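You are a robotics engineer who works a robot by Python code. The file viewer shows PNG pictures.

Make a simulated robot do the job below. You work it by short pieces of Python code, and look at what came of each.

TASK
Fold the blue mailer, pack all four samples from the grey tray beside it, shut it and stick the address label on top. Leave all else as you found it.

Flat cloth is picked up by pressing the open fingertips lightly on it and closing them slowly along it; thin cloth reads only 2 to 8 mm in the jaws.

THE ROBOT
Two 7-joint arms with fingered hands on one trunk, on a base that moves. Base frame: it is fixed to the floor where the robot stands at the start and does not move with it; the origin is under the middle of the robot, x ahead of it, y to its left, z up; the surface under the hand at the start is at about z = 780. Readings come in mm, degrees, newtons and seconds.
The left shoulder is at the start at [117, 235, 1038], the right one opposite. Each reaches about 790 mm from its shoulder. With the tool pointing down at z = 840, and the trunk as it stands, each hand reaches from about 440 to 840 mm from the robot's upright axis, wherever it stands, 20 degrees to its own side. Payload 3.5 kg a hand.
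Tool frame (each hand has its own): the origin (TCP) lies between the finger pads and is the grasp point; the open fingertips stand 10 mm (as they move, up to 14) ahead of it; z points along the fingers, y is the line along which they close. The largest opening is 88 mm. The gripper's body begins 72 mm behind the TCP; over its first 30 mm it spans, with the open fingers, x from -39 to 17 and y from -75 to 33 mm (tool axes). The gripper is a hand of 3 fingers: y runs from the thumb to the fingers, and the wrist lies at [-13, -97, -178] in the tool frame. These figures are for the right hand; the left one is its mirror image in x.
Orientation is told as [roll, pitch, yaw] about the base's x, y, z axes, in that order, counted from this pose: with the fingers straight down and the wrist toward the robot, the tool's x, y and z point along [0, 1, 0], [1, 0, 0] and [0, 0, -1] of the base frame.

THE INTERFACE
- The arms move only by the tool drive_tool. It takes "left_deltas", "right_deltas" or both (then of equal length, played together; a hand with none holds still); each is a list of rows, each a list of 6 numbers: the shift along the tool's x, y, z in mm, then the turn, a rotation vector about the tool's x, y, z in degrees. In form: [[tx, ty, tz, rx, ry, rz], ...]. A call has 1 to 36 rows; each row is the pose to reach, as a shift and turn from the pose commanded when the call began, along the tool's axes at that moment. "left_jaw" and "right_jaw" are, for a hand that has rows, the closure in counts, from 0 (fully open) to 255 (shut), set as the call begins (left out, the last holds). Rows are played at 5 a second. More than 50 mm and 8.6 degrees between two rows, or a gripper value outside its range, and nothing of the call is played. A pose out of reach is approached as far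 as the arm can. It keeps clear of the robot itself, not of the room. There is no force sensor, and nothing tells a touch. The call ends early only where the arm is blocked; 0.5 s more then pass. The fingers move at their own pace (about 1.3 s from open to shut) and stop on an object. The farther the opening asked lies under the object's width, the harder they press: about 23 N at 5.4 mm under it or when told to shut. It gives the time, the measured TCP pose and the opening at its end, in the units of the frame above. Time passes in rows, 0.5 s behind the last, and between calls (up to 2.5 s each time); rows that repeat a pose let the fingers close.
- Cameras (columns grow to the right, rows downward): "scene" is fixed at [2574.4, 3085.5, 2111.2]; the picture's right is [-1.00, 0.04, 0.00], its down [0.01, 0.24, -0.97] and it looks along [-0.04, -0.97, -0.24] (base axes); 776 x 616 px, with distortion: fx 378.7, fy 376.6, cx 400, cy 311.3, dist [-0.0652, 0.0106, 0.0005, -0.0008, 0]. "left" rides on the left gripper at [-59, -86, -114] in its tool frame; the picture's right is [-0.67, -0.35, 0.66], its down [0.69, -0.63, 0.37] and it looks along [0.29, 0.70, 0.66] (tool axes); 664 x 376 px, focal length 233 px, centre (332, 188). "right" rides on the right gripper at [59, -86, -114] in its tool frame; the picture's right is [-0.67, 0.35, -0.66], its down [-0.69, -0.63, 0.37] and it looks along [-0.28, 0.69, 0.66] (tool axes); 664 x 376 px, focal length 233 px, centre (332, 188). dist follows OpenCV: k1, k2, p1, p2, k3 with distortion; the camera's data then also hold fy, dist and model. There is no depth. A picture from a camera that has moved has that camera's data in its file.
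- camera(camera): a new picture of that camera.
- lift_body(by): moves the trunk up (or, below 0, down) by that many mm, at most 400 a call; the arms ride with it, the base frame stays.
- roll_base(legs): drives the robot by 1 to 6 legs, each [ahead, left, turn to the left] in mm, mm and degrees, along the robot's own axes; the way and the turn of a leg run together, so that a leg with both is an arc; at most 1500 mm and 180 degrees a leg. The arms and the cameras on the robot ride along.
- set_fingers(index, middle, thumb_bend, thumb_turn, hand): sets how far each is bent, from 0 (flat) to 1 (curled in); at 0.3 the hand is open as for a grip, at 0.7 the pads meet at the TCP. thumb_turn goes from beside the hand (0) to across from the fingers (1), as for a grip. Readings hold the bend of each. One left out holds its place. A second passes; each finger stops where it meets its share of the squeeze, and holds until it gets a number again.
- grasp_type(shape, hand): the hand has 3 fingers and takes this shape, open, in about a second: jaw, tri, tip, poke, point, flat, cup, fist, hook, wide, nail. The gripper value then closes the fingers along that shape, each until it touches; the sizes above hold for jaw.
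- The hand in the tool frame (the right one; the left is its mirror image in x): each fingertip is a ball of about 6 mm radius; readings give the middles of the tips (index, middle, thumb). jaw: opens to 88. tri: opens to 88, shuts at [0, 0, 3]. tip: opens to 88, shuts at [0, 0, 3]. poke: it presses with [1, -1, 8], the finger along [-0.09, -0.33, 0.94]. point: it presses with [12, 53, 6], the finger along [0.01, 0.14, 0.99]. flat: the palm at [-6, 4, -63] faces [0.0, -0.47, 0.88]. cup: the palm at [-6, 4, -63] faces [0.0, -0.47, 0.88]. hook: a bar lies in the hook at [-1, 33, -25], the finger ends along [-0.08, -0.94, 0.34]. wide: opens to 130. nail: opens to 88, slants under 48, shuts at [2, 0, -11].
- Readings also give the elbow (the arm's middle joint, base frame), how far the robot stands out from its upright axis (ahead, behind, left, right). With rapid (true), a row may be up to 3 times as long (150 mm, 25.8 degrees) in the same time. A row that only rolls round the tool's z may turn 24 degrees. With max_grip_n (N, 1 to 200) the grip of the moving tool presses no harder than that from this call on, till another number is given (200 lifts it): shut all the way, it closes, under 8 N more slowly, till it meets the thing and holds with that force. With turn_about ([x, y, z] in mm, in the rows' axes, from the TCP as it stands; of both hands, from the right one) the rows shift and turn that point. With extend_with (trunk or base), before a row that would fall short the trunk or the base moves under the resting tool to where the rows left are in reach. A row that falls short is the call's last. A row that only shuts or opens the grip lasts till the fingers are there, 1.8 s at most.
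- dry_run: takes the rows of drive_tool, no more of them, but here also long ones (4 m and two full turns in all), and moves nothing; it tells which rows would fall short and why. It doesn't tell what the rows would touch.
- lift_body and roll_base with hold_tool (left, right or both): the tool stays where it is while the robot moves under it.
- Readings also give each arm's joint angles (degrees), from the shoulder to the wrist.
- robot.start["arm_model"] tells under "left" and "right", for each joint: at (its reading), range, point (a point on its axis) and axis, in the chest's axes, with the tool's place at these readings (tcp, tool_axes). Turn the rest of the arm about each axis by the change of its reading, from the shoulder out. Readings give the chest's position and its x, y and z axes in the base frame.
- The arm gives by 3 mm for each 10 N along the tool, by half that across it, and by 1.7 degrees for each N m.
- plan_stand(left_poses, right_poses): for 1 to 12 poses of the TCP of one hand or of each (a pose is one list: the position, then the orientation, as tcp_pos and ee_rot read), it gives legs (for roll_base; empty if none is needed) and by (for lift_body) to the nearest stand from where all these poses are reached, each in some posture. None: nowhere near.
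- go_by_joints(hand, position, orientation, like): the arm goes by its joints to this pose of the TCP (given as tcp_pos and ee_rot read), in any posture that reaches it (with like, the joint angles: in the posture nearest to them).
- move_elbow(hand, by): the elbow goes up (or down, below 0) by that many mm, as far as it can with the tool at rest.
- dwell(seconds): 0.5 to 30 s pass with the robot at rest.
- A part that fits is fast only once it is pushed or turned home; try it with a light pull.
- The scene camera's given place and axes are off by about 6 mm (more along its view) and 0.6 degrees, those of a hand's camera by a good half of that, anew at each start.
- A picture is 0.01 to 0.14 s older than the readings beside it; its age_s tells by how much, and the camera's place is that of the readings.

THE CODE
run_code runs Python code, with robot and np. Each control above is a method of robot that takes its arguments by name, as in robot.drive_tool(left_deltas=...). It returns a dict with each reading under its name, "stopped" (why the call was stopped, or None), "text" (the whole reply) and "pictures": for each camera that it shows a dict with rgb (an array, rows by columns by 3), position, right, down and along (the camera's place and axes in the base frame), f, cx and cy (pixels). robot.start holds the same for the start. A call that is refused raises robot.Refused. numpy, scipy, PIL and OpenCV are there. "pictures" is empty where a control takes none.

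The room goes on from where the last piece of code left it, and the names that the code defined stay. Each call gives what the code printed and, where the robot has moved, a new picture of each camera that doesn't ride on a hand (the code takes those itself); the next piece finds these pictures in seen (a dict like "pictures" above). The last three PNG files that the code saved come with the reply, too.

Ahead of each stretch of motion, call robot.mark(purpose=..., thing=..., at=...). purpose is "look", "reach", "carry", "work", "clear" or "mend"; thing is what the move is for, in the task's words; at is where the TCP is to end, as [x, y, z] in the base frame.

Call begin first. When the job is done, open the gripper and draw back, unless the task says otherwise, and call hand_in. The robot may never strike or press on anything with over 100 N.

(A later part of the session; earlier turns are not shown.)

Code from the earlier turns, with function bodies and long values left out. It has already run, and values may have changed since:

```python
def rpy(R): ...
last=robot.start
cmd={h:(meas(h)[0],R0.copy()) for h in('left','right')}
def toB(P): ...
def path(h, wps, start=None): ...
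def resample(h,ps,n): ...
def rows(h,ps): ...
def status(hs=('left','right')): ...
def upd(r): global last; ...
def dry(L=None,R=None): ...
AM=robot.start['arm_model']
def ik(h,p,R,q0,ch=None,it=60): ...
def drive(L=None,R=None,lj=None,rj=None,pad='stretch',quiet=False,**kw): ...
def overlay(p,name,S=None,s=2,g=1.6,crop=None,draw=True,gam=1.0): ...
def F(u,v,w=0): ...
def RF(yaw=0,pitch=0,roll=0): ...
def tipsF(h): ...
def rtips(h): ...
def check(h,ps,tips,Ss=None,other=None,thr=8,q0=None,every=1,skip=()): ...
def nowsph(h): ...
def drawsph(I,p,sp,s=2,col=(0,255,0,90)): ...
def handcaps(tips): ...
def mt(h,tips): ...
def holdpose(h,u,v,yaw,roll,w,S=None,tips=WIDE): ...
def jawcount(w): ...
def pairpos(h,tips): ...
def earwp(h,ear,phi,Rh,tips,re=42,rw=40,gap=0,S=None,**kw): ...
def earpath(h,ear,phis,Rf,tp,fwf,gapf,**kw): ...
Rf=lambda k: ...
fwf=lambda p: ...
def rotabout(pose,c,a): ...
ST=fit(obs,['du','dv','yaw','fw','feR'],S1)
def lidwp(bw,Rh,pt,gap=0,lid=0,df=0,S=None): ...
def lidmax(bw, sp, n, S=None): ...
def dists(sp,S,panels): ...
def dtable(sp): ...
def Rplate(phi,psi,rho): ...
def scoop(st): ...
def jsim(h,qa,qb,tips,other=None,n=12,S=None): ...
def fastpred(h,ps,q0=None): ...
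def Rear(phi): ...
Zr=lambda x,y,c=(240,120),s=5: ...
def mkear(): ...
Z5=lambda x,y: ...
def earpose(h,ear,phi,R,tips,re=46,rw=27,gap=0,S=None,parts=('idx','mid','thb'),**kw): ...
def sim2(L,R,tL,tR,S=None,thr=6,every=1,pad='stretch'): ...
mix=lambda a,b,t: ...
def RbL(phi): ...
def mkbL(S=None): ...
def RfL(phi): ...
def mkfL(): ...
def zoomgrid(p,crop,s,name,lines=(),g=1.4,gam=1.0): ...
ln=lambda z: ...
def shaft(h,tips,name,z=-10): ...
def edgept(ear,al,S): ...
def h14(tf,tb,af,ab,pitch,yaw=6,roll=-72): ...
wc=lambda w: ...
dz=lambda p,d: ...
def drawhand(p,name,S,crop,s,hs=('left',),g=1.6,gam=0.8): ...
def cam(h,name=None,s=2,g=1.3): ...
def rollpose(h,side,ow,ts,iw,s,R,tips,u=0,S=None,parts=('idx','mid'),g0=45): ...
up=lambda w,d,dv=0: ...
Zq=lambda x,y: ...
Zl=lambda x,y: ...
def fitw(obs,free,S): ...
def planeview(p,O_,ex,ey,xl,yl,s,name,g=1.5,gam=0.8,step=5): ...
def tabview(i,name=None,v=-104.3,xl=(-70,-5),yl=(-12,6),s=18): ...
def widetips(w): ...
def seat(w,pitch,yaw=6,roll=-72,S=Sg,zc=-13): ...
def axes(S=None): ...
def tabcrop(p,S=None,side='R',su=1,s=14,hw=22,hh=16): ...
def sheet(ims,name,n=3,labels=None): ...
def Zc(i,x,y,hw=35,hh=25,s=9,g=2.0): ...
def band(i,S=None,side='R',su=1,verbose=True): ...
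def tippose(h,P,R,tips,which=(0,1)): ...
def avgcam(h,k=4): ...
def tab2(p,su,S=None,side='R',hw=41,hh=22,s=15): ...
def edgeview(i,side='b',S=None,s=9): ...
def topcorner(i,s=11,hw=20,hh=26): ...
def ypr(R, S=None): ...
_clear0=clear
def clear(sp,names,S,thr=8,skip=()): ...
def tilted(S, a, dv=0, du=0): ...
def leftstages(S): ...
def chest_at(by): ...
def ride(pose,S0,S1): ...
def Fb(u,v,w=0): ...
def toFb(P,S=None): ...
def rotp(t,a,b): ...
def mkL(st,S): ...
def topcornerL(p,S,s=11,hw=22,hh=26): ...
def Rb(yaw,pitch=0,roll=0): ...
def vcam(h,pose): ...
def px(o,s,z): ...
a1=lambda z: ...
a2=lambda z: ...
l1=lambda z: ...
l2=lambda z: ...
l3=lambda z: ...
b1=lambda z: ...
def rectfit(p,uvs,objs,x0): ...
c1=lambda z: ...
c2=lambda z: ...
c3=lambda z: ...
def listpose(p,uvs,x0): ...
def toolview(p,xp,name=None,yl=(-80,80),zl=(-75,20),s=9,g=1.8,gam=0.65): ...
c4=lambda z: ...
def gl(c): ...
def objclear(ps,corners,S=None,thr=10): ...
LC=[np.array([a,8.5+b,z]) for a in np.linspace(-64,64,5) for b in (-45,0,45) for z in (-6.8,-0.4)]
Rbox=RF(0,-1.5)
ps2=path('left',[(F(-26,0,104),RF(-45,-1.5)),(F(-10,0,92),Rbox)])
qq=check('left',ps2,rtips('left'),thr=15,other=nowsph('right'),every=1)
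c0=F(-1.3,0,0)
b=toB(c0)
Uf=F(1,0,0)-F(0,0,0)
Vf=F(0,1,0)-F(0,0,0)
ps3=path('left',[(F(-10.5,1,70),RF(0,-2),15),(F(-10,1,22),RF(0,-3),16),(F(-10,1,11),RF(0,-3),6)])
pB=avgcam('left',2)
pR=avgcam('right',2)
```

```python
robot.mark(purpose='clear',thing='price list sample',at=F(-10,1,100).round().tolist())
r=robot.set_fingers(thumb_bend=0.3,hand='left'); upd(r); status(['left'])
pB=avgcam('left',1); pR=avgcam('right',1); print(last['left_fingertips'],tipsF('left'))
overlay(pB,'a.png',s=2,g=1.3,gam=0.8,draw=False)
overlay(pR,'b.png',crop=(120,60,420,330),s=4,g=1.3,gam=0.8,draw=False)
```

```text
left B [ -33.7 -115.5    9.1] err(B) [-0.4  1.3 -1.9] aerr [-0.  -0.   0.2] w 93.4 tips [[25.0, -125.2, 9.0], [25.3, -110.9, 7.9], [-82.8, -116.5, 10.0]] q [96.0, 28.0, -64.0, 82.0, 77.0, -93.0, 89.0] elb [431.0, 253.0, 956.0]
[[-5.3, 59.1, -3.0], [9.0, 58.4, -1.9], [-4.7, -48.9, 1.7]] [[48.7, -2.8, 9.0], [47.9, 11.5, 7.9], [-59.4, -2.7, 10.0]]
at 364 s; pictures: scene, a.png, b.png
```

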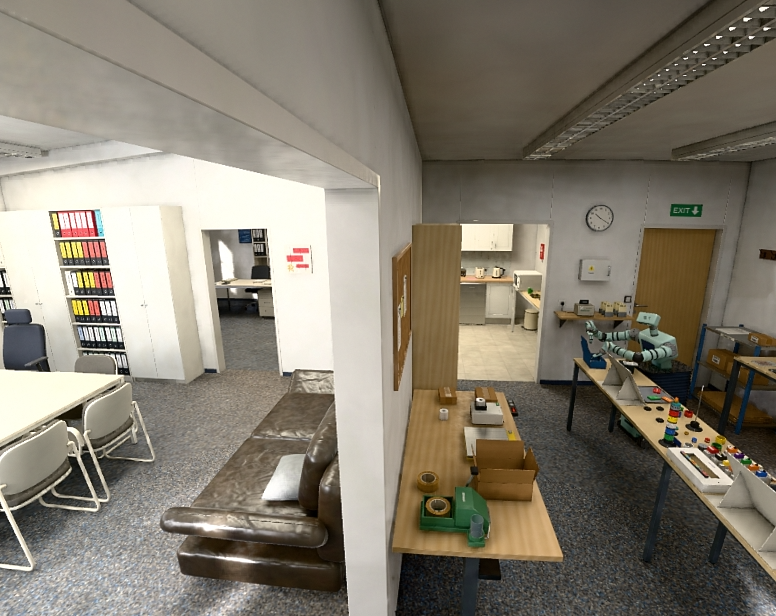

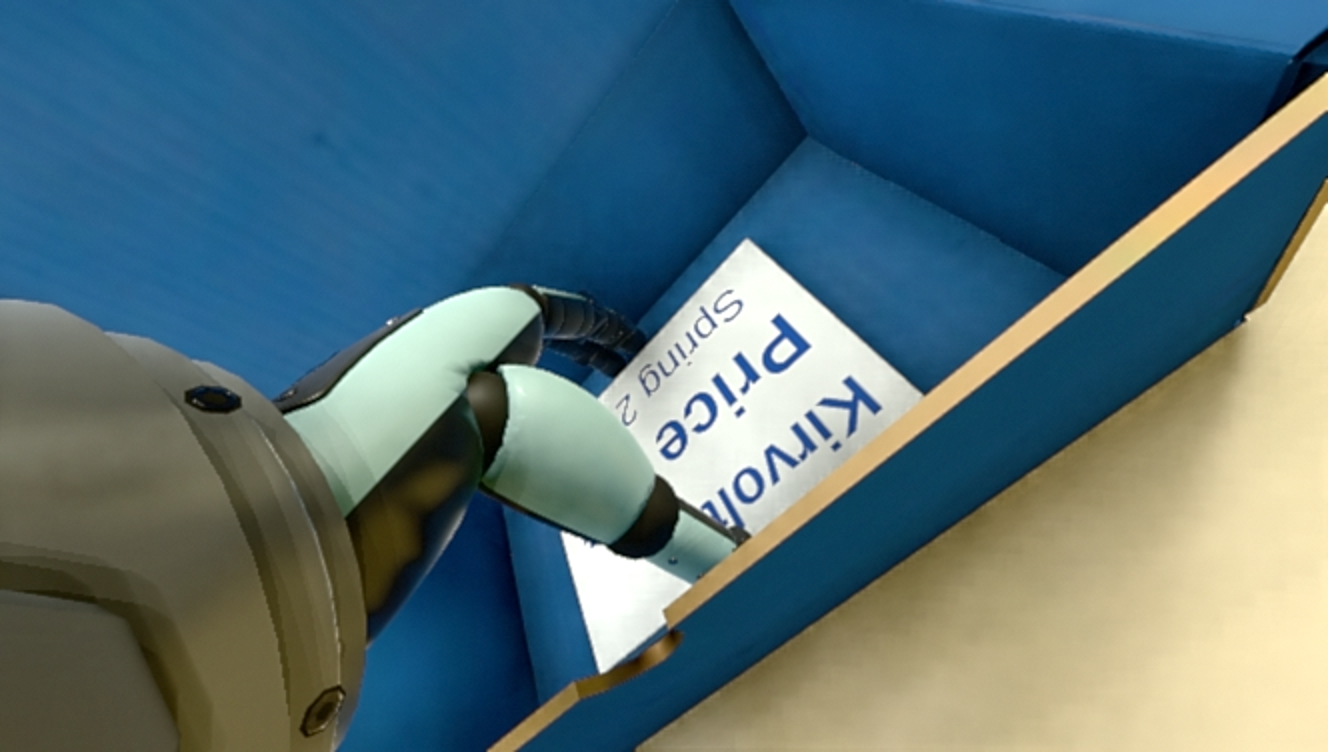

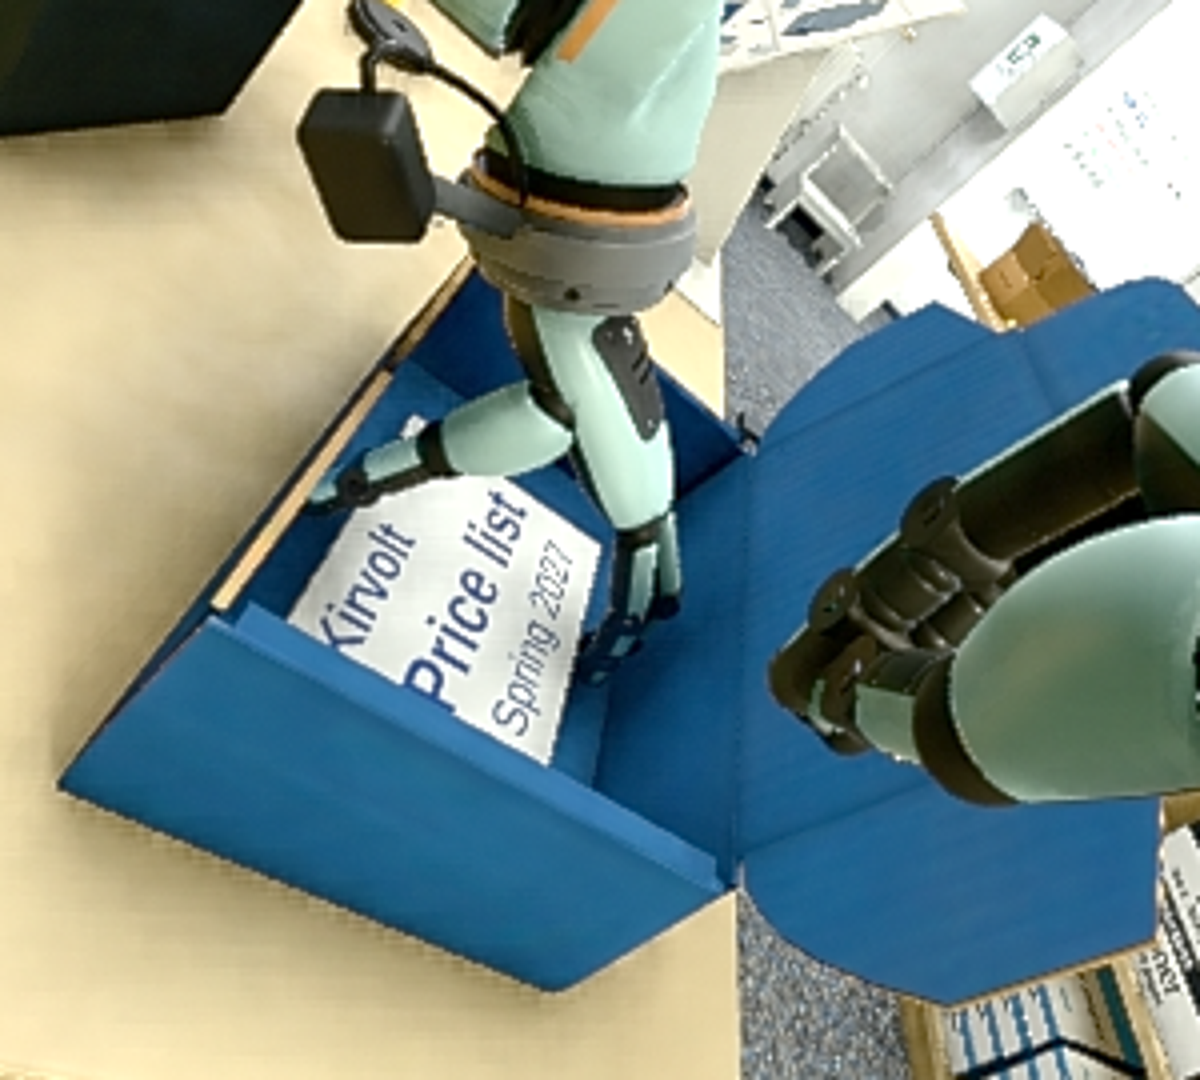

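```python
PK={'green':(np.array([560.6,661.0,795.]),93.0,49.3,78.5),'orange':(np.array([478.8,698.3,795.]),10.7,45.3,69.4),'red':(np.array([463.5,553.5,795.]),-44.0,49.5,74.7)}
print(AM['left']['range'])
q0=np.array(last['left_joint angles'])
def reachtest(tgt,yaw,pitch=0):
    ps=path('left',[(F(-8,1,100),RF(0,0)),(np.array([575,330,900.]),Rb((yaw-12)/2)),(np.r_[tgt[:2],850.],Rb(yaw,pitch)),(np.r_[tgt[:2],794.],Rb(yaw,pitch))])
    q=q0.copy(); mx=0
    for p_,R_ in ps: q,e,pts=ik('left',p_,R_,q); mx=max(mx,e)
    a={'left_deltas':rows('left',resample('left',ps,min(36,len(ps))))}
    t=robot.dry_run(**a)['text'].split('\n')[0]
    print(tgt[:2],yaw,q.round().tolist(),round(mx,1),pts[3].round(),t[:200])
for k,ys in (('green',(93,3)),('orange',(10.7,100.7)),('red',(-44,46,136))):
    for y in ys: reachtest(PK[k][0],y)
```

```text
[[-66.0, 170.0], [-23.0, 147.0], [-147.0, 147.0], [2.0, 144.0], [-164.0, 164.0], [-164.0, 164.0], [-172.0, 172.0]]
[560.6 661. ] 93 [77.0, 86.0, -68.0, 60.0, 92.0, -95.0, 121.0] 0.1 [ 277.  498. 1016.] every row is in reach
[560.6 661. ] 3 [50.0, 93.0, -42.0, 54.0, 134.0, -56.0, -15.0] 0.2 [ 218.  523. 1010.] every row is in reach
[478.8 698.3] 10.7 [56.0, 109.0, -74.0, 66.0, 160.0, -39.0, -30.0] 0.1 [ 172.  524. 1073.] every row is in reach
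[478.8 698.3] 100.7 [73.0, 99.0, -74.0, 71.0, 97.0, -90.0, 127.0] 0.0 [ 220.  519. 1049.] every row is in reach
[463.5 553.5] -44 [139.0, 116.0, -145.0, 82.0, 162.0, -64.0, -61.0] 6.6 [ 147.  525. 1072.] every row is in reach
[463.5 553.5] 46 [59.0, 120.0, -67.0, 114.0, 75.0, -53.0, 100.0] 0.0 [ 140.  513. 1117.] every row is in reach
[463.5 553.5] 136 [129.0, 84.0, -145.0, 78.0, 135.0, -101.0, 170.0] 38.7 [ 292.  467. 1114.] left hand would fall short: row 20, 21, 22, 23, 24, 25 (row 20: joint 3, 7 at its end (1 is at the shoulder); short by 21.0 mm and 6.0 degrees; another posture of the arm reaches the last pose; with e
at 364 s; pictures: scene
```

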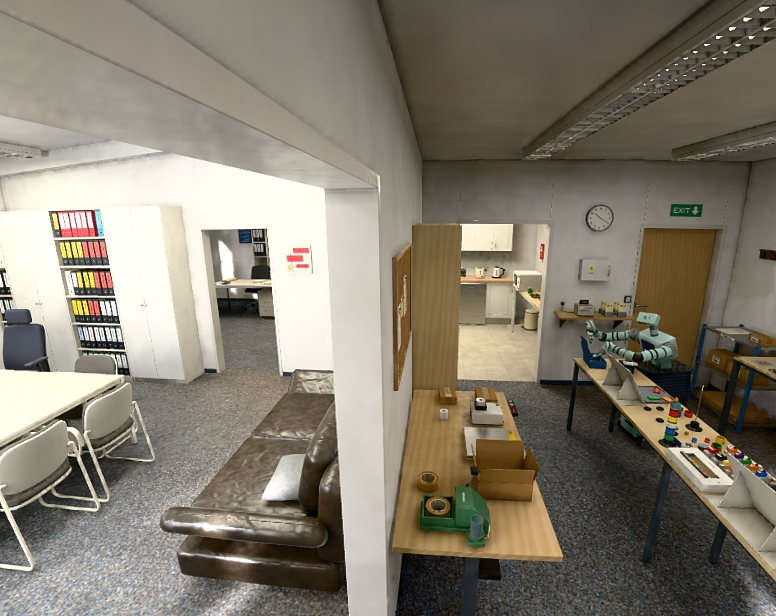

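```python
robot.mark(purpose='clear',thing='price list sample',at=F(-12,30,110).round().tolist())
p1=path('left',[(F(-8.5,1,22),RF(0,-3),12),(F(-8,3,85),RF(0,-2),32),(F(-14,30,112),RF(5,0),38)])
Rg=Rb(93); pre=np.array([560.6,661,832.])
p2=path('left',[(np.array([575,330,900.]),Rb(40),48),(np.array([562,610,868.]),Rb(85),46),(pre,Rg,26)],start=p1[-1])
qq=check('left',p1,rtips('left'),thr=6); check('left',p2,widetips(70),thr=20,q0=qq,every=3); dry(L=p1+p2)
drive(L=p1,quiet=True)
pB=cam('left'); pR=cam('right')
robot.mark(purpose='reach',thing='green cable clips sample',at=[561,661,794])
drive(L=p2,lj=wc(68),max_grip_n=200)
pA=avgcam('left',2); print(last['left_shape'],last['left_fingertips'],last['left_tcp_pos'],last['left_ee_rot'])
overlay(pB,'c.png',s=2,g=1.3,gam=0.8)
overlay(pA,'a.png',s=2,g=1.1,draw=False)
planeview(pA,np.array([0,0,795.]),np.array([0,-1,0.]),np.array([-1,0,0.]),(-760,-580),(-640,-430),5,'t1.png',g=1.2,gam=0.9,step=10)
```

```text
0 [97, 28, -64, 80, 78, -93, 88]  ez 962 {'thb-fw': 1.1} 
1 [100, 29, -62, 81, 82, -96, 88]  ez 979 {'thb-fw': 1.3} 
2 [103, 30, -61, 81, 85, -99, 89]  ez 996 {} 
3 [103, 32, -61, 84, 86, -101, 92]  ez 1004 {} 
4 [104, 35, -60, 86, 87, -103, 96]  ez 1012 {} 
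0 [103, 42, -61, 93, 90, -107, 103]  ez 1016 {} 
3 [100, 61, -62, 108, 98, -115, 120]  ez 1034 {} 
6 [95, 80, -61, 114, 101, -115, 127]  ez 1051 {} 
9 [89, 92, -62, 108, 100, -112, 128]  ez 1061 {} 
12 [85, 96, -64, 93, 98, -108, 127]  ez 1060 {} 
15 [82, 92, -66, 71, 96, -104, 123]  ez 1045 {} 
17 [81, 88, -67, 61, 94, -100, 120]  ez 1030 {'thb-TRAY': 12.8, 'idx-TRAY': 11.3, 'mid-TRAY': 10.8} 
every row is in reach
left fingertips at the last pose, as now bent (base frame): [[562.0, 719.0, 834.0], [548.0, 718.0, 833.0], [567.0, 611.0, 829.0]]
{"left joints allow a turn about the tool's z of": [110.0, -80.0]}
{"left joints allow a turn about the tool's z of": [110.0, -30.0]}
t 370.4
left B [-206.3  569.3   49.2] err(B) [-1.5 -1.7 -0.8] aerr [-0.1  0.2  0.3] w 67.6 tips [[-209.9, 610.2, 45.2], [-223.4, 606.7, 46.3], [-198.4, 530.2, 46.7]] q [80.0, 90.0, -66.0, 64.0, 95.0, -102.0, 123.0] elb [265.0, 507.0, 1033.0]
wide [[-4.5, 40.8, 3.9], [9.4, 40.0, 2.9], [-0.1, -39.9, 2.6]] [558.9, 659.5, 831.2] [0.2, 0.1, 93.3]
at 370 s; pictures: scene, c.png, a.png, t1.png
```

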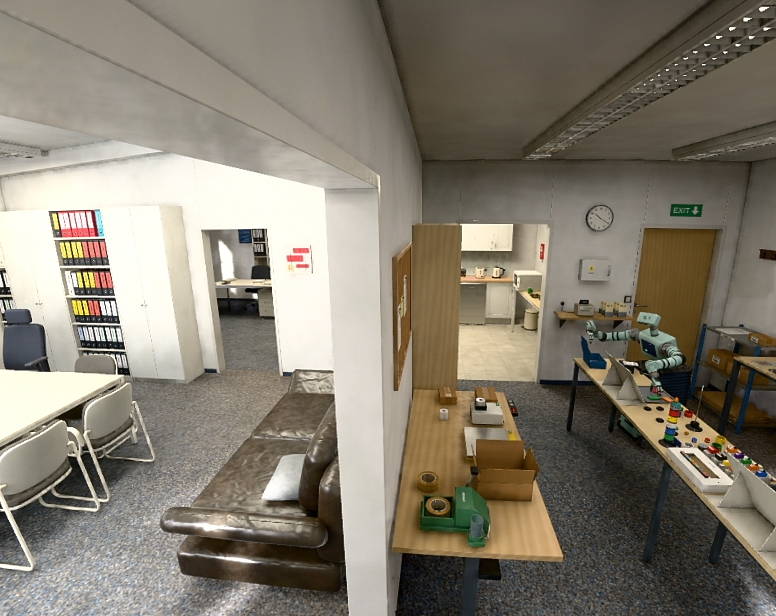

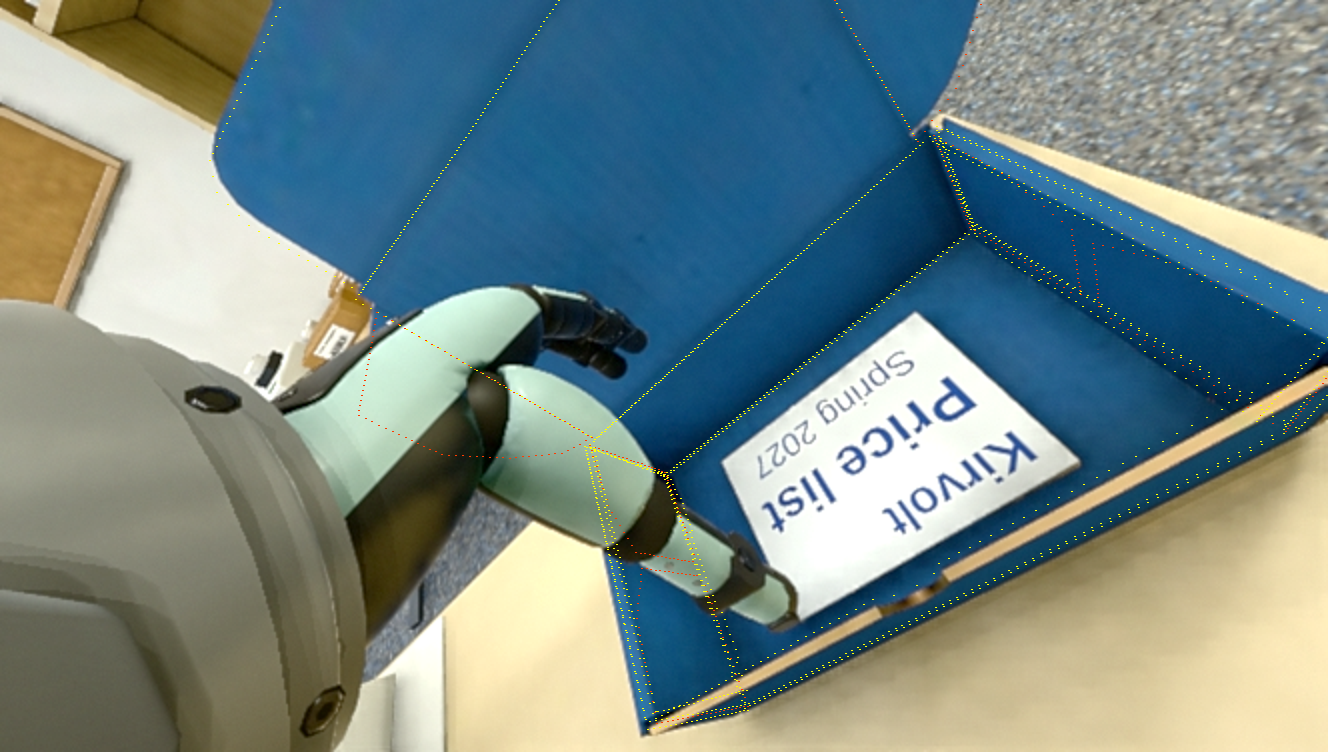

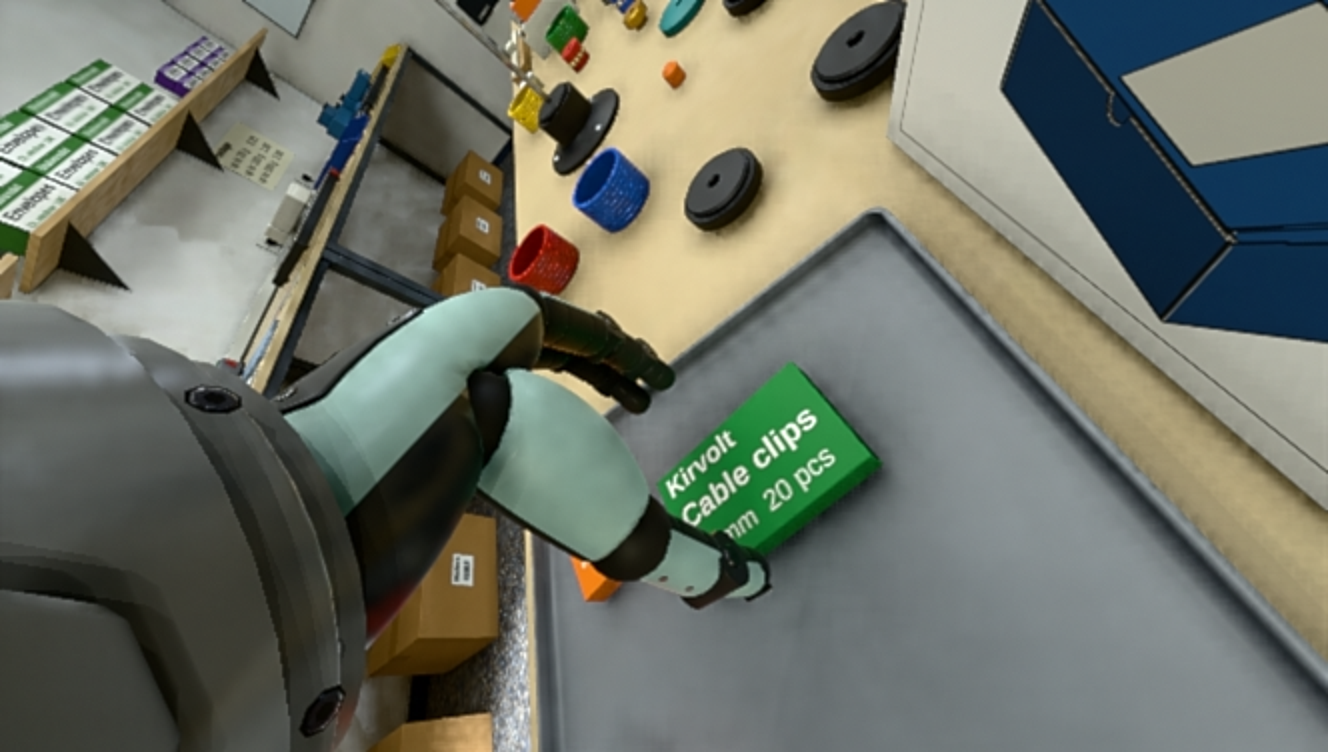

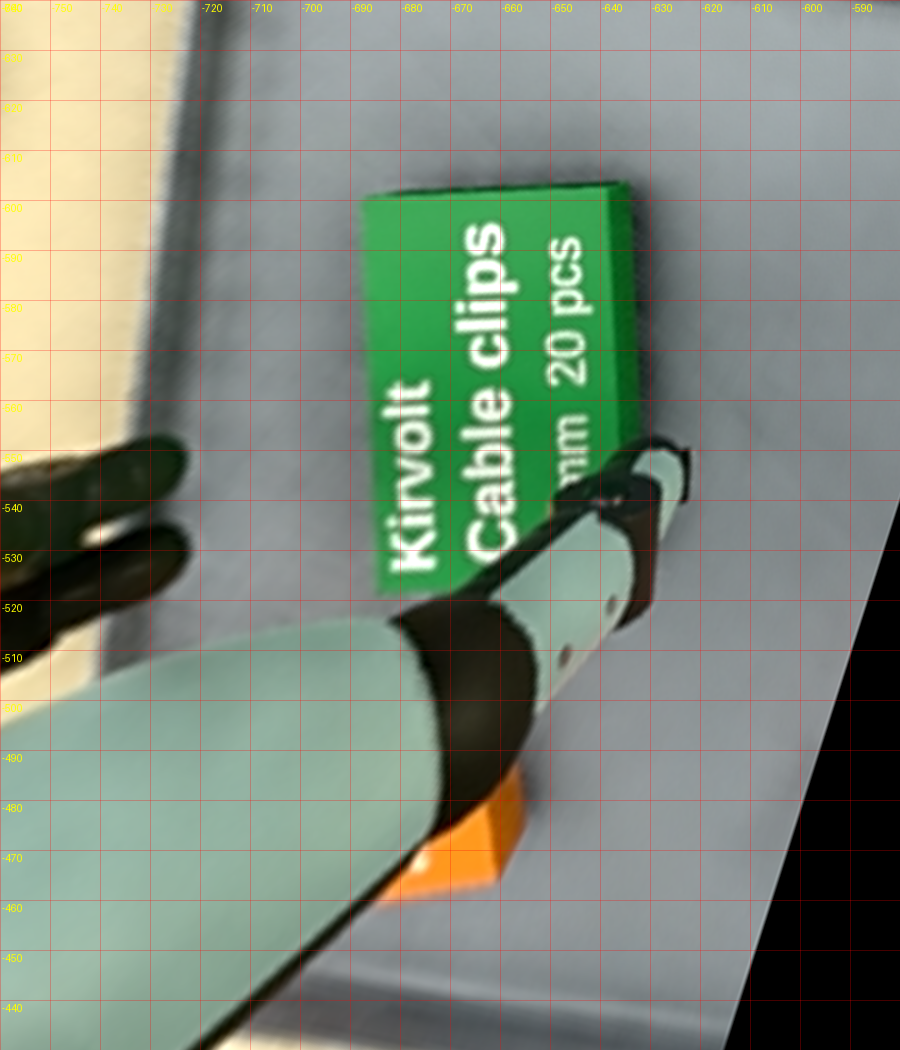

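```python
G=np.array([563.5,662.0,794.8])
robot.mark(purpose='reach',thing='green cable clips sample',at=G.round().tolist())
drive(L=path('left',[(G+[0,0,10],Rg,16),(G,Rg,10)]))
drive(L=[(G,Rg)],lj=wc(30),max_grip_n=12); print(last['left_fingertips'])
robot.mark(purpose='carry',thing='green cable clips sample',at=F(8,-36,18).round().tolist())
drive(L=path('left',[(G+[0,0,8],Rg,8),(G+[0,-4,36],Rg,14)]))
pA=avgcam('left',1); print(last['left_fingertips'])
overlay(pA,'a.png',s=2,g=1.1,draw=False)
```

```text
{"left joints allow a turn about the tool's z of": [110.0, -30.0]}
t 371.3
left B [-202.8  570.6   12.2] err(B) [-0.7 -1.8 -0.6] aerr [-0.1  0.2  0.3] w 67.6 tips [[-206.4, 611.5, 8.2], [-219.9, 608.0, 9.3], [-194.9, 531.5, 9.7]] q [77.0, 87.0, -67.0, 62.0, 92.0, -97.0, 122.0] elb [272.0, 502.0, 1016.0]
{"left joints allow a turn about the tool's z of": [110.0, -30.0]}
t 372.5
left B [-202.7  570.4   12.3] err(B) [-0.5 -2.  -0.5] aerr [-0.1  0.2  0.2] w 44.5 tips [[-203.4, 599.9, 8.7], [-217.0, 596.5, 9.6], [-197.6, 543.1, 10.2]] q [77.0, 87.0, -67.0, 62.0, 92.0, -97.0, 122.0] elb [272.0, 502.0, 1016.0]
[[-5.0, 29.0, 3.5], [9.0, 28.3, 2.7], [0.3, -27.8, 2.1]]
{"left joints allow a turn about the tool's z of": [110.0, -30.0]}
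t 373.7
left B [-204.2  566.2   47.3] err(B) [-2.6 -2.3 -1.5] aerr [-0.1  0.2  0.3] w 43.8 tips [[-205.0, 595.6, 43.7], [-218.6, 592.2, 44.6], [-199.0, 538.9, 45.2]] q [80.0, 89.0, -65.0, 63.0, 94.0, -102.0, 123.0] elb [272.0, 502.0, 1031.0]
[[-5.0, 29.0, 3.5], [9.0, 28.3, 2.7], [0.3, -27.8, 2.1]]
at 374 s; pictures: scene, a.png
```

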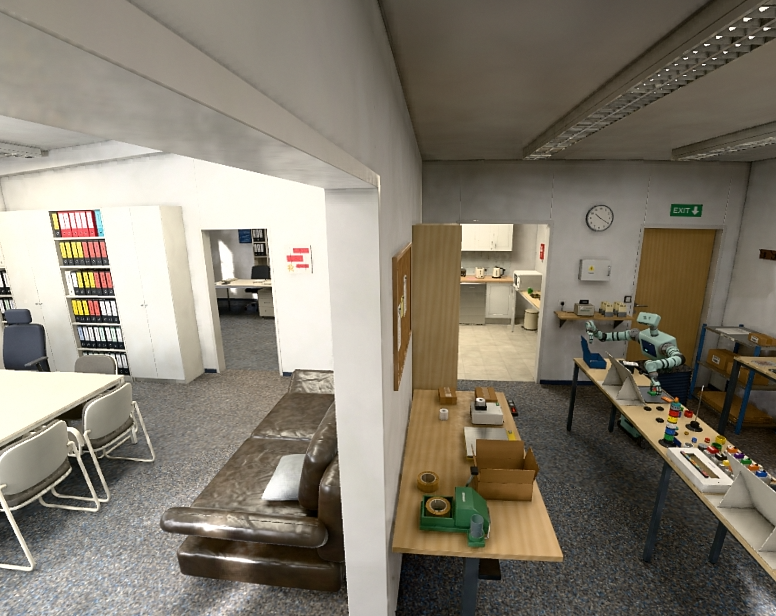

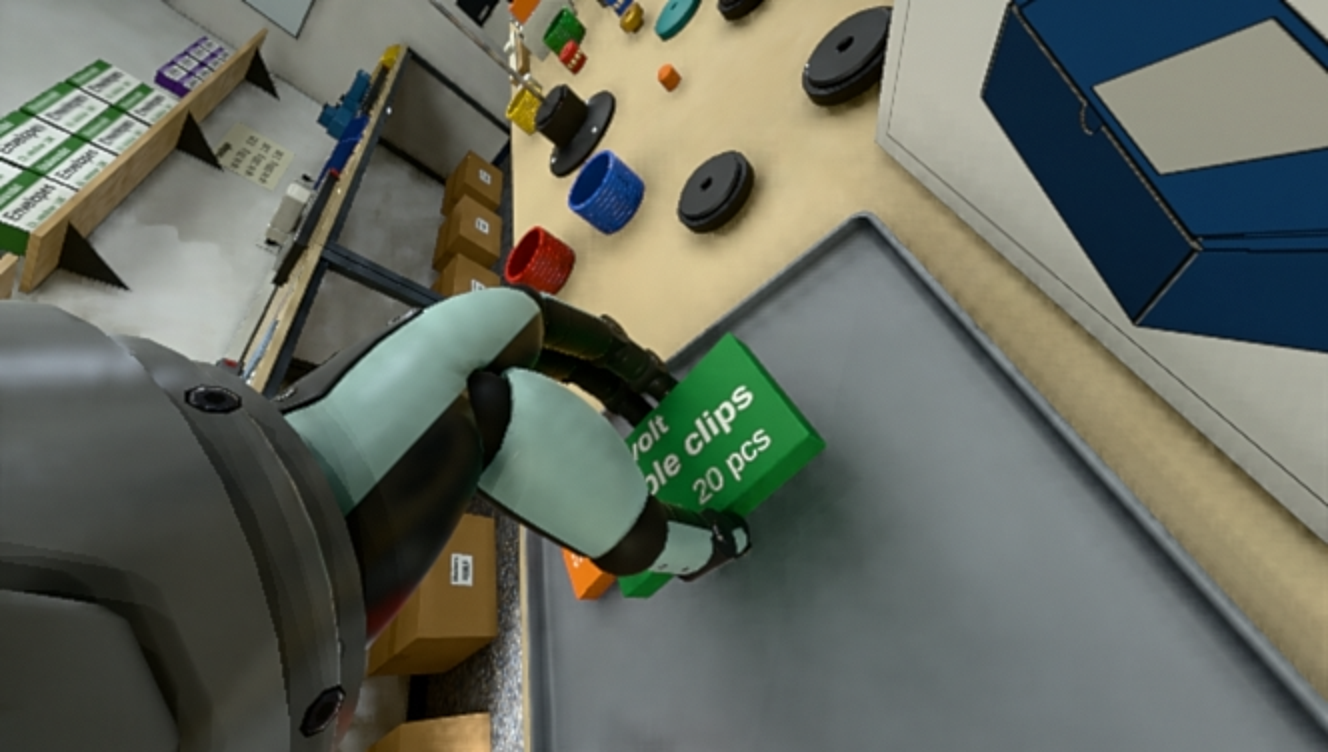

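```python
c=cmd['left'][0]
tgt=(6,-35,18.6)
p1=path('left',[(c+[2,-35,36],Rb(86),36),(np.array([575,330,900.]),Rb(42),46),(F(-14,50,120),RF(8,0),46),(F(2,-25,100),RF(),40),(F(6,-35,66),RF(),30),(F(6,-35,28),RF(),20),(F(*tgt),RF(),6)])
qq=check('left',p1,rtips('left'),thr=12,other=nowsph('right'),every=3); dry(L=p1)
assert abs(rpy(p1[-1][1])[2]+12.5)<1
drive(L=p1)
print(tipsF('left'))
pB=cam('left'); overlay(pB,'a.png',s=2,g=1.3,gam=0.8)
```

```text
0 [81, 90, -64, 67, 95, -104, 122]  ez 1036 {} (368.4, 'upper', 'upper')
3 [84, 95, -63, 91, 98, -109, 127]  ez 1056 {} (368.1, 'upper', 'upper')
6 [89, 91, -61, 108, 101, -114, 130]  ez 1057 {} (367.6, 'upper', 'upper')
9 [95, 79, -60, 113, 103, -119, 130]  ez 1047 {} (352.5, 'cam', 'idx')
12 [99, 61, -60, 107, 99, -118, 123]  ez 1030 {} (248.8, 'cam', 'palm')
15 [102, 42, -58, 93, 91, -112, 106]  ez 1011 {} (152.1, 'cam', 'palm')
18 [104, 24, -58, 76, 82, -101, 89]  ez 996 {} (70.8, 'cam', 'palm')
21 [100, 21, -61, 74, 75, -95, 88]  ez 967 {'mid-bw': 9.0, 'mid-lid': 9.0} (67.9, 'cam', 'idx')
24 [97, 21, -62, 74, 72, -92, 88]  ez 952 {'thb-floor': 10.0, 'idx-floor': 8.6, 'mid-floor': 9.4, 'idx-bw': 11.6, 'mid-bw': 8.3, 'idx-TABLE': 10.6, 'mid-TABLE': 11.4} (73.1, 'cam', 'idx')
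every row is in reach
left fingertips at the last pose, as now bent (base frame): [[670.0, -95.0, 795.0], [673.0, -81.0, 795.0], [616.0, -78.0, 796.0]]
{"left joints allow a turn about the tool's z of": [90.0, -50.0]}
t 379.0
left B [ -17.8 -156.6   16.9] err(B) [ 2.4 -2.7 -1.7] aerr [ 0.2 -0.1  0.3] w 43.8 tips [[9.5, -163.7, 14.8], [11.1, -149.7, 14.3], [-45.5, -154.2, 14.8]] q [98.0, 21.0, -64.0, 74.0, 73.0, -92.0, 89.0] elb [432.0, 211.0, 958.0]
[[36.3, -42.3, 14.8], [36.8, -28.3, 14.3], [-19.2, -37.3, 14.8]]
at 379 s; pictures: scene, a.png
```

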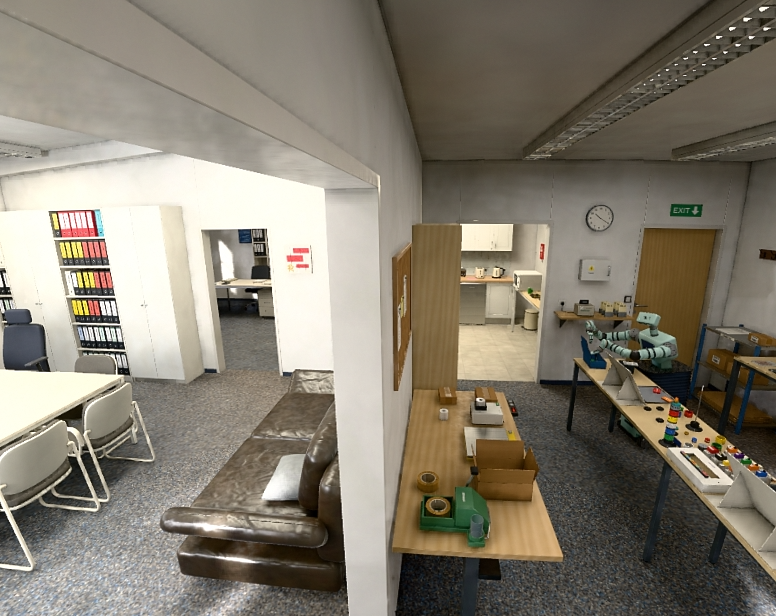

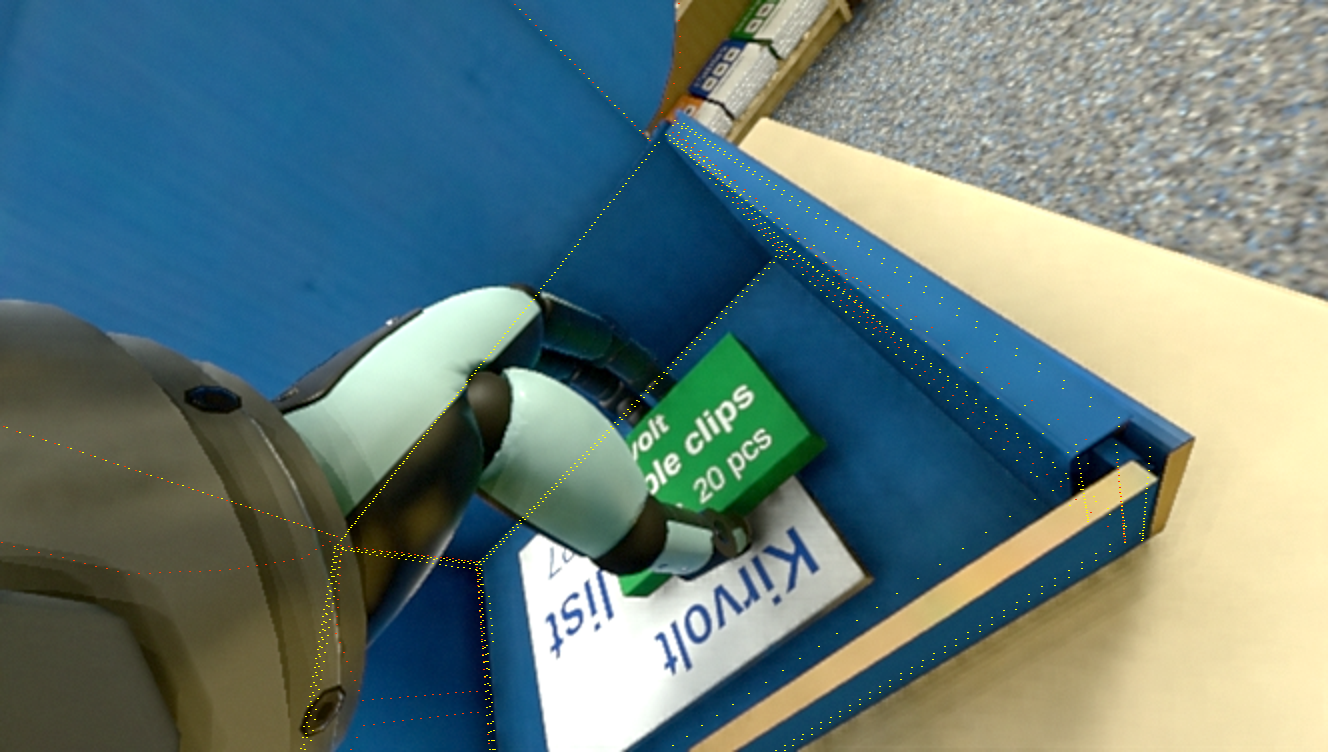

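```python
robot.mark(purpose='clear',thing='green cable clips sample',at=F(0,-20,100).round().tolist())
c=cmd['left']; Ro_=Rb(10.7); pre=np.array([479.,698.5,830.])
p0_=[c,c]+path('left',[(F(4,-35,30),RF(),12),(F(2,-30,88),RF(),32)])
p1=path('left',[(F(-16,20,118),RF(0,0),42),(np.array([570,330,900.]),Rb(8),48),(np.array([495,640,868.]),Rb(14),46),(pre,Ro_,26)],start=p0_[-1])
qq=check('left',p0_+p1,widetips(62),thr=8,other=nowsph('right'),every=3); dry(L=p0_+p1)
drive(L=p0_,lj=wc(61),max_grip_n=200)
pB=cam('left')
robot.mark(purpose='reach',thing='orange diodes sample',at=[479,698,794])
drive(L=p1)
pA=avgcam('left',2); print(last['left_shape'],last['left_fingertips'],last['left_tcp_pos'],last['left_ee_rot'])
overlay(pB,'c.png',s=2,g=1.3,gam=0.8)
overlay(pA,'a.png',s=2,g=1.1,draw=False)
planeview(pA,np.array([0,0,795.]),np.array([0,-1,0.]),np.array([-1,0,0.]),(-770,-480),(-560,-390),4,'t1.png',g=1.2,gam=0.9,step=10)
```

```text
0 [98, 21, -64, 74, 73, -91, 88]  ez 957 {'idx-bw': 7.0, 'mid-bw': 4.3} (73.6, 'cam', 'idx')
3 [101, 23, -62, 75, 78, -95, 89]  ez 979 {} (68.9, 'cam', 'idx')
6 [103, 34, -58, 86, 87, -103, 90]  ez 1007 {} (115.3, 'cam', 'palm')
9 [95, 56, -54, 106, 93, -106, 96]  ez 1008 {} (233.1, 'cam', 'palm')
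12 [84, 77, -47, 115, 95, -99, 91]  ez 1020 {} (353.5, 'cam', 'idx')
15 [67, 100, -39, 114, 97, -78, 73]  ez 1060 {} (369.7, 'upper', 'upper')
18 [55, 118, -47, 104, 108, -48, 41]  ez 1119 {} (370.9, 'upper', 'upper')
21 [57, 119, -62, 82, 136, -42, 3]  ez 1115 {} (370.7, 'upper', 'upper')
24 [59, 112, -72, 66, 157, -44, -24]  ez 1085 {} (370.5, 'upper', 'upper')
every row is in reach
left fingertips at the last pose, as now bent (base frame): [[506.0, 697.0, 826.0], [505.0, 711.0, 826.0], [450.0, 692.0, 827.0]]
{"left joints allow a turn about the tool's z of": [90.0, -60.0]}
t 382.1
left B [ -22.8 -150.6   85.9] err(B) [ 1.  -2.  -2.1] aerr [0.2 0.2 0.1] w 61.6 tips [[14.2, -158.6, 83.0], [14.6, -144.5, 82.9], [-59.3, -147.4, 83.0]] q [104.0, 24.0, -60.0, 76.0, 82.0, -100.0, 90.0] elb [433.0, 216.0, 995.0]
{"left joints allow a turn about the tool's z of": [0.0, -10.0]}
t 387.3
left B [-290.7  595.5   45.6] err(B) [ 0.2 -1.3 -2.4] aerr [0.5 0.2 0.2] w 61.6 tips [[-253.6, 602.9, 42.7], [-258.8, 616.0, 42.7], [-325.6, 584.1, 42.7]] q [61.0, 114.0, -75.0, 69.0, 155.0, -43.0, -23.0] elb [157.0, 520.0, 1091.0]
wide [[-5.1, 37.5, 2.8], [9.0, 36.8, 2.9], [0.4, -36.7, 3.0]] [479.0, 697.2, 827.6] [0.5, 0.1, 10.9]
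at 387 s; pictures: scene, c.png, a.png, t1.png
```

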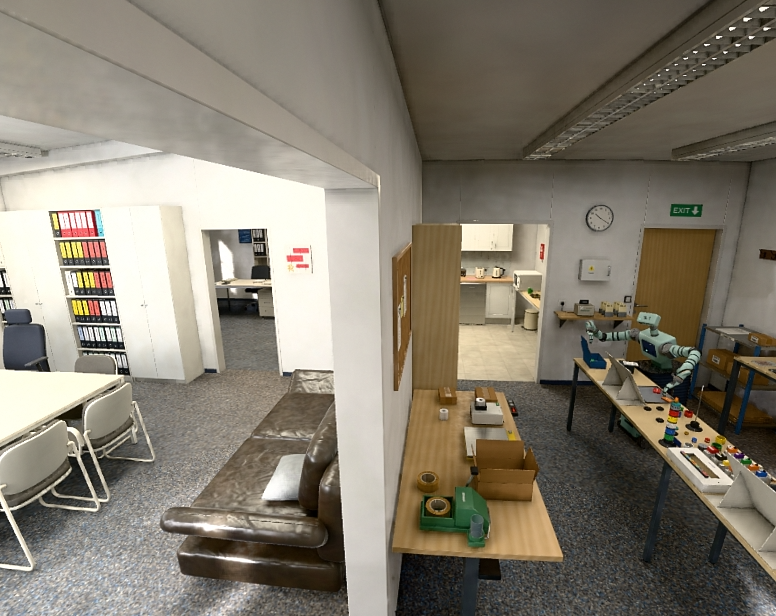

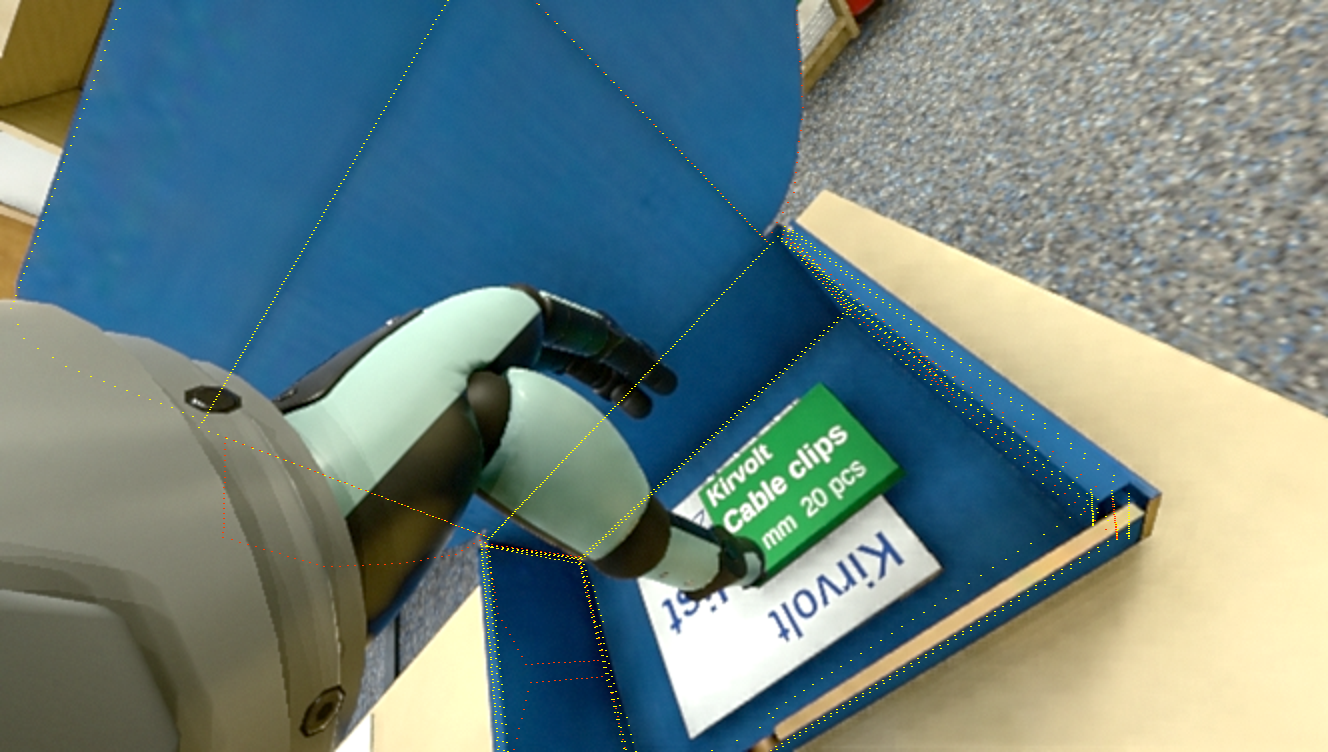

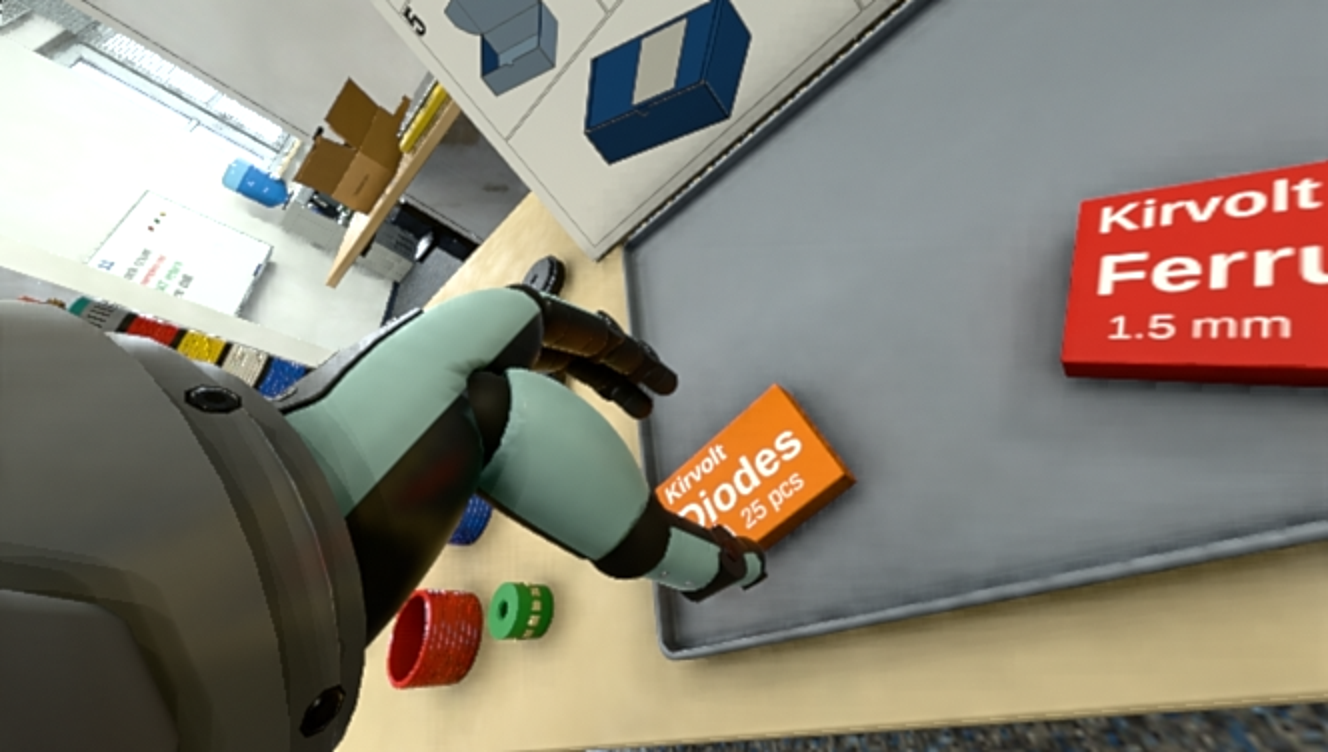

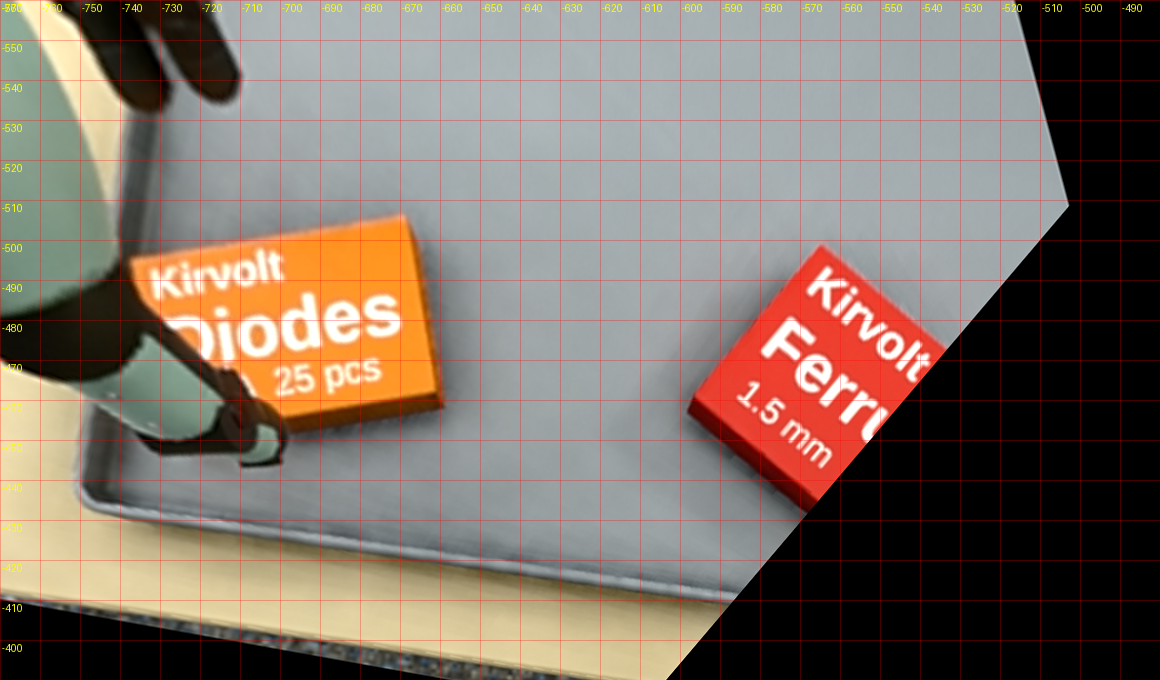

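```python
G=np.array([478.6,699.3,795.8]); Ro_=Rb(9.6)
robot.mark(purpose='reach',thing='orange diodes sample',at=G.round().tolist())
drive(L=path('left',[(G+[0,0,9],Ro_,14),(G,Ro_,9)]))
drive(L=[(G,Ro_)],lj=wc(26),max_grip_n=12); print(last['left_fingertips'])
robot.mark(purpose='carry',thing='orange diodes sample',at=F(6,40,18).round().tolist())
drive(L=path('left',[(G+[0,0,8],Ro_,8),(G+[2,-6,36],Ro_,15)]))
pA=avgcam('left',1); print(last['left_fingertips'])
overlay(pA,'a.png',s=2,g=1.1,draw=False)
planeview(pB,F(0,0,18.5),-Vf,-Uf,(-110,110),(-80,80),5,'t1.png',g=1.3,gam=0.8,step=10)
```

```text
{"left joints allow a turn about the tool's z of": [0.0, -10.0]}
t 388.8
left B [-291.7  596.1   14.3] err(B) [-0.3 -1.5  0.5] aerr [0.3 0.1 0.2] w 61.6 tips [[-254.4, 602.7, 11.4], [-259.4, 615.9, 11.4], [-326.8, 585.3, 11.4]] q [59.0, 111.0, -77.0, 68.0, 160.0, -39.0, -30.0] elb [163.0, 524.0, 1079.0]
{"left joints allow a turn about the tool's z of": [0.0, -10.0]}
t 390.1
left B [-291.7  596.1   14.3] err(B) [-0.3 -1.5  0.5] aerr [0.3 0.1 0.1] w 39.1 tips [[-266.4, 598.8, 10.5], [-270.6, 613.0, 11.5], [-317.1, 587.5, 11.9]] q [59.0, 111.0, -77.0, 68.0, 160.0, -39.0, -30.0] elb [163.0, 524.0, 1079.0]
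[[-5.1, 24.9, 3.7], [9.7, 25.3, 2.8], [-0.5, -26.8, 2.4]]
{"left joints allow a turn about the tool's z of": [0.0, -10.0]}
t 391.1
left B [-290.3  592.2   47.1] err(B) [-1.8  0.3 -2.7] aerr [0.4 0.3 0.2] w 38.9 tips [[-265.5, 595.0, 43.9], [-270.0, 609.5, 43.9], [-315.7, 583.5, 44.8]] q [60.0, 114.0, -74.0, 70.0, 156.0, -43.0, -24.0] elb [157.0, 523.0, 1093.0]
[[-4.9, 24.5, 3.1], [10.3, 24.7, 3.2], [-0.5, -26.8, 2.4]]
at 391 s; pictures: scene, a.png, t1.png
```

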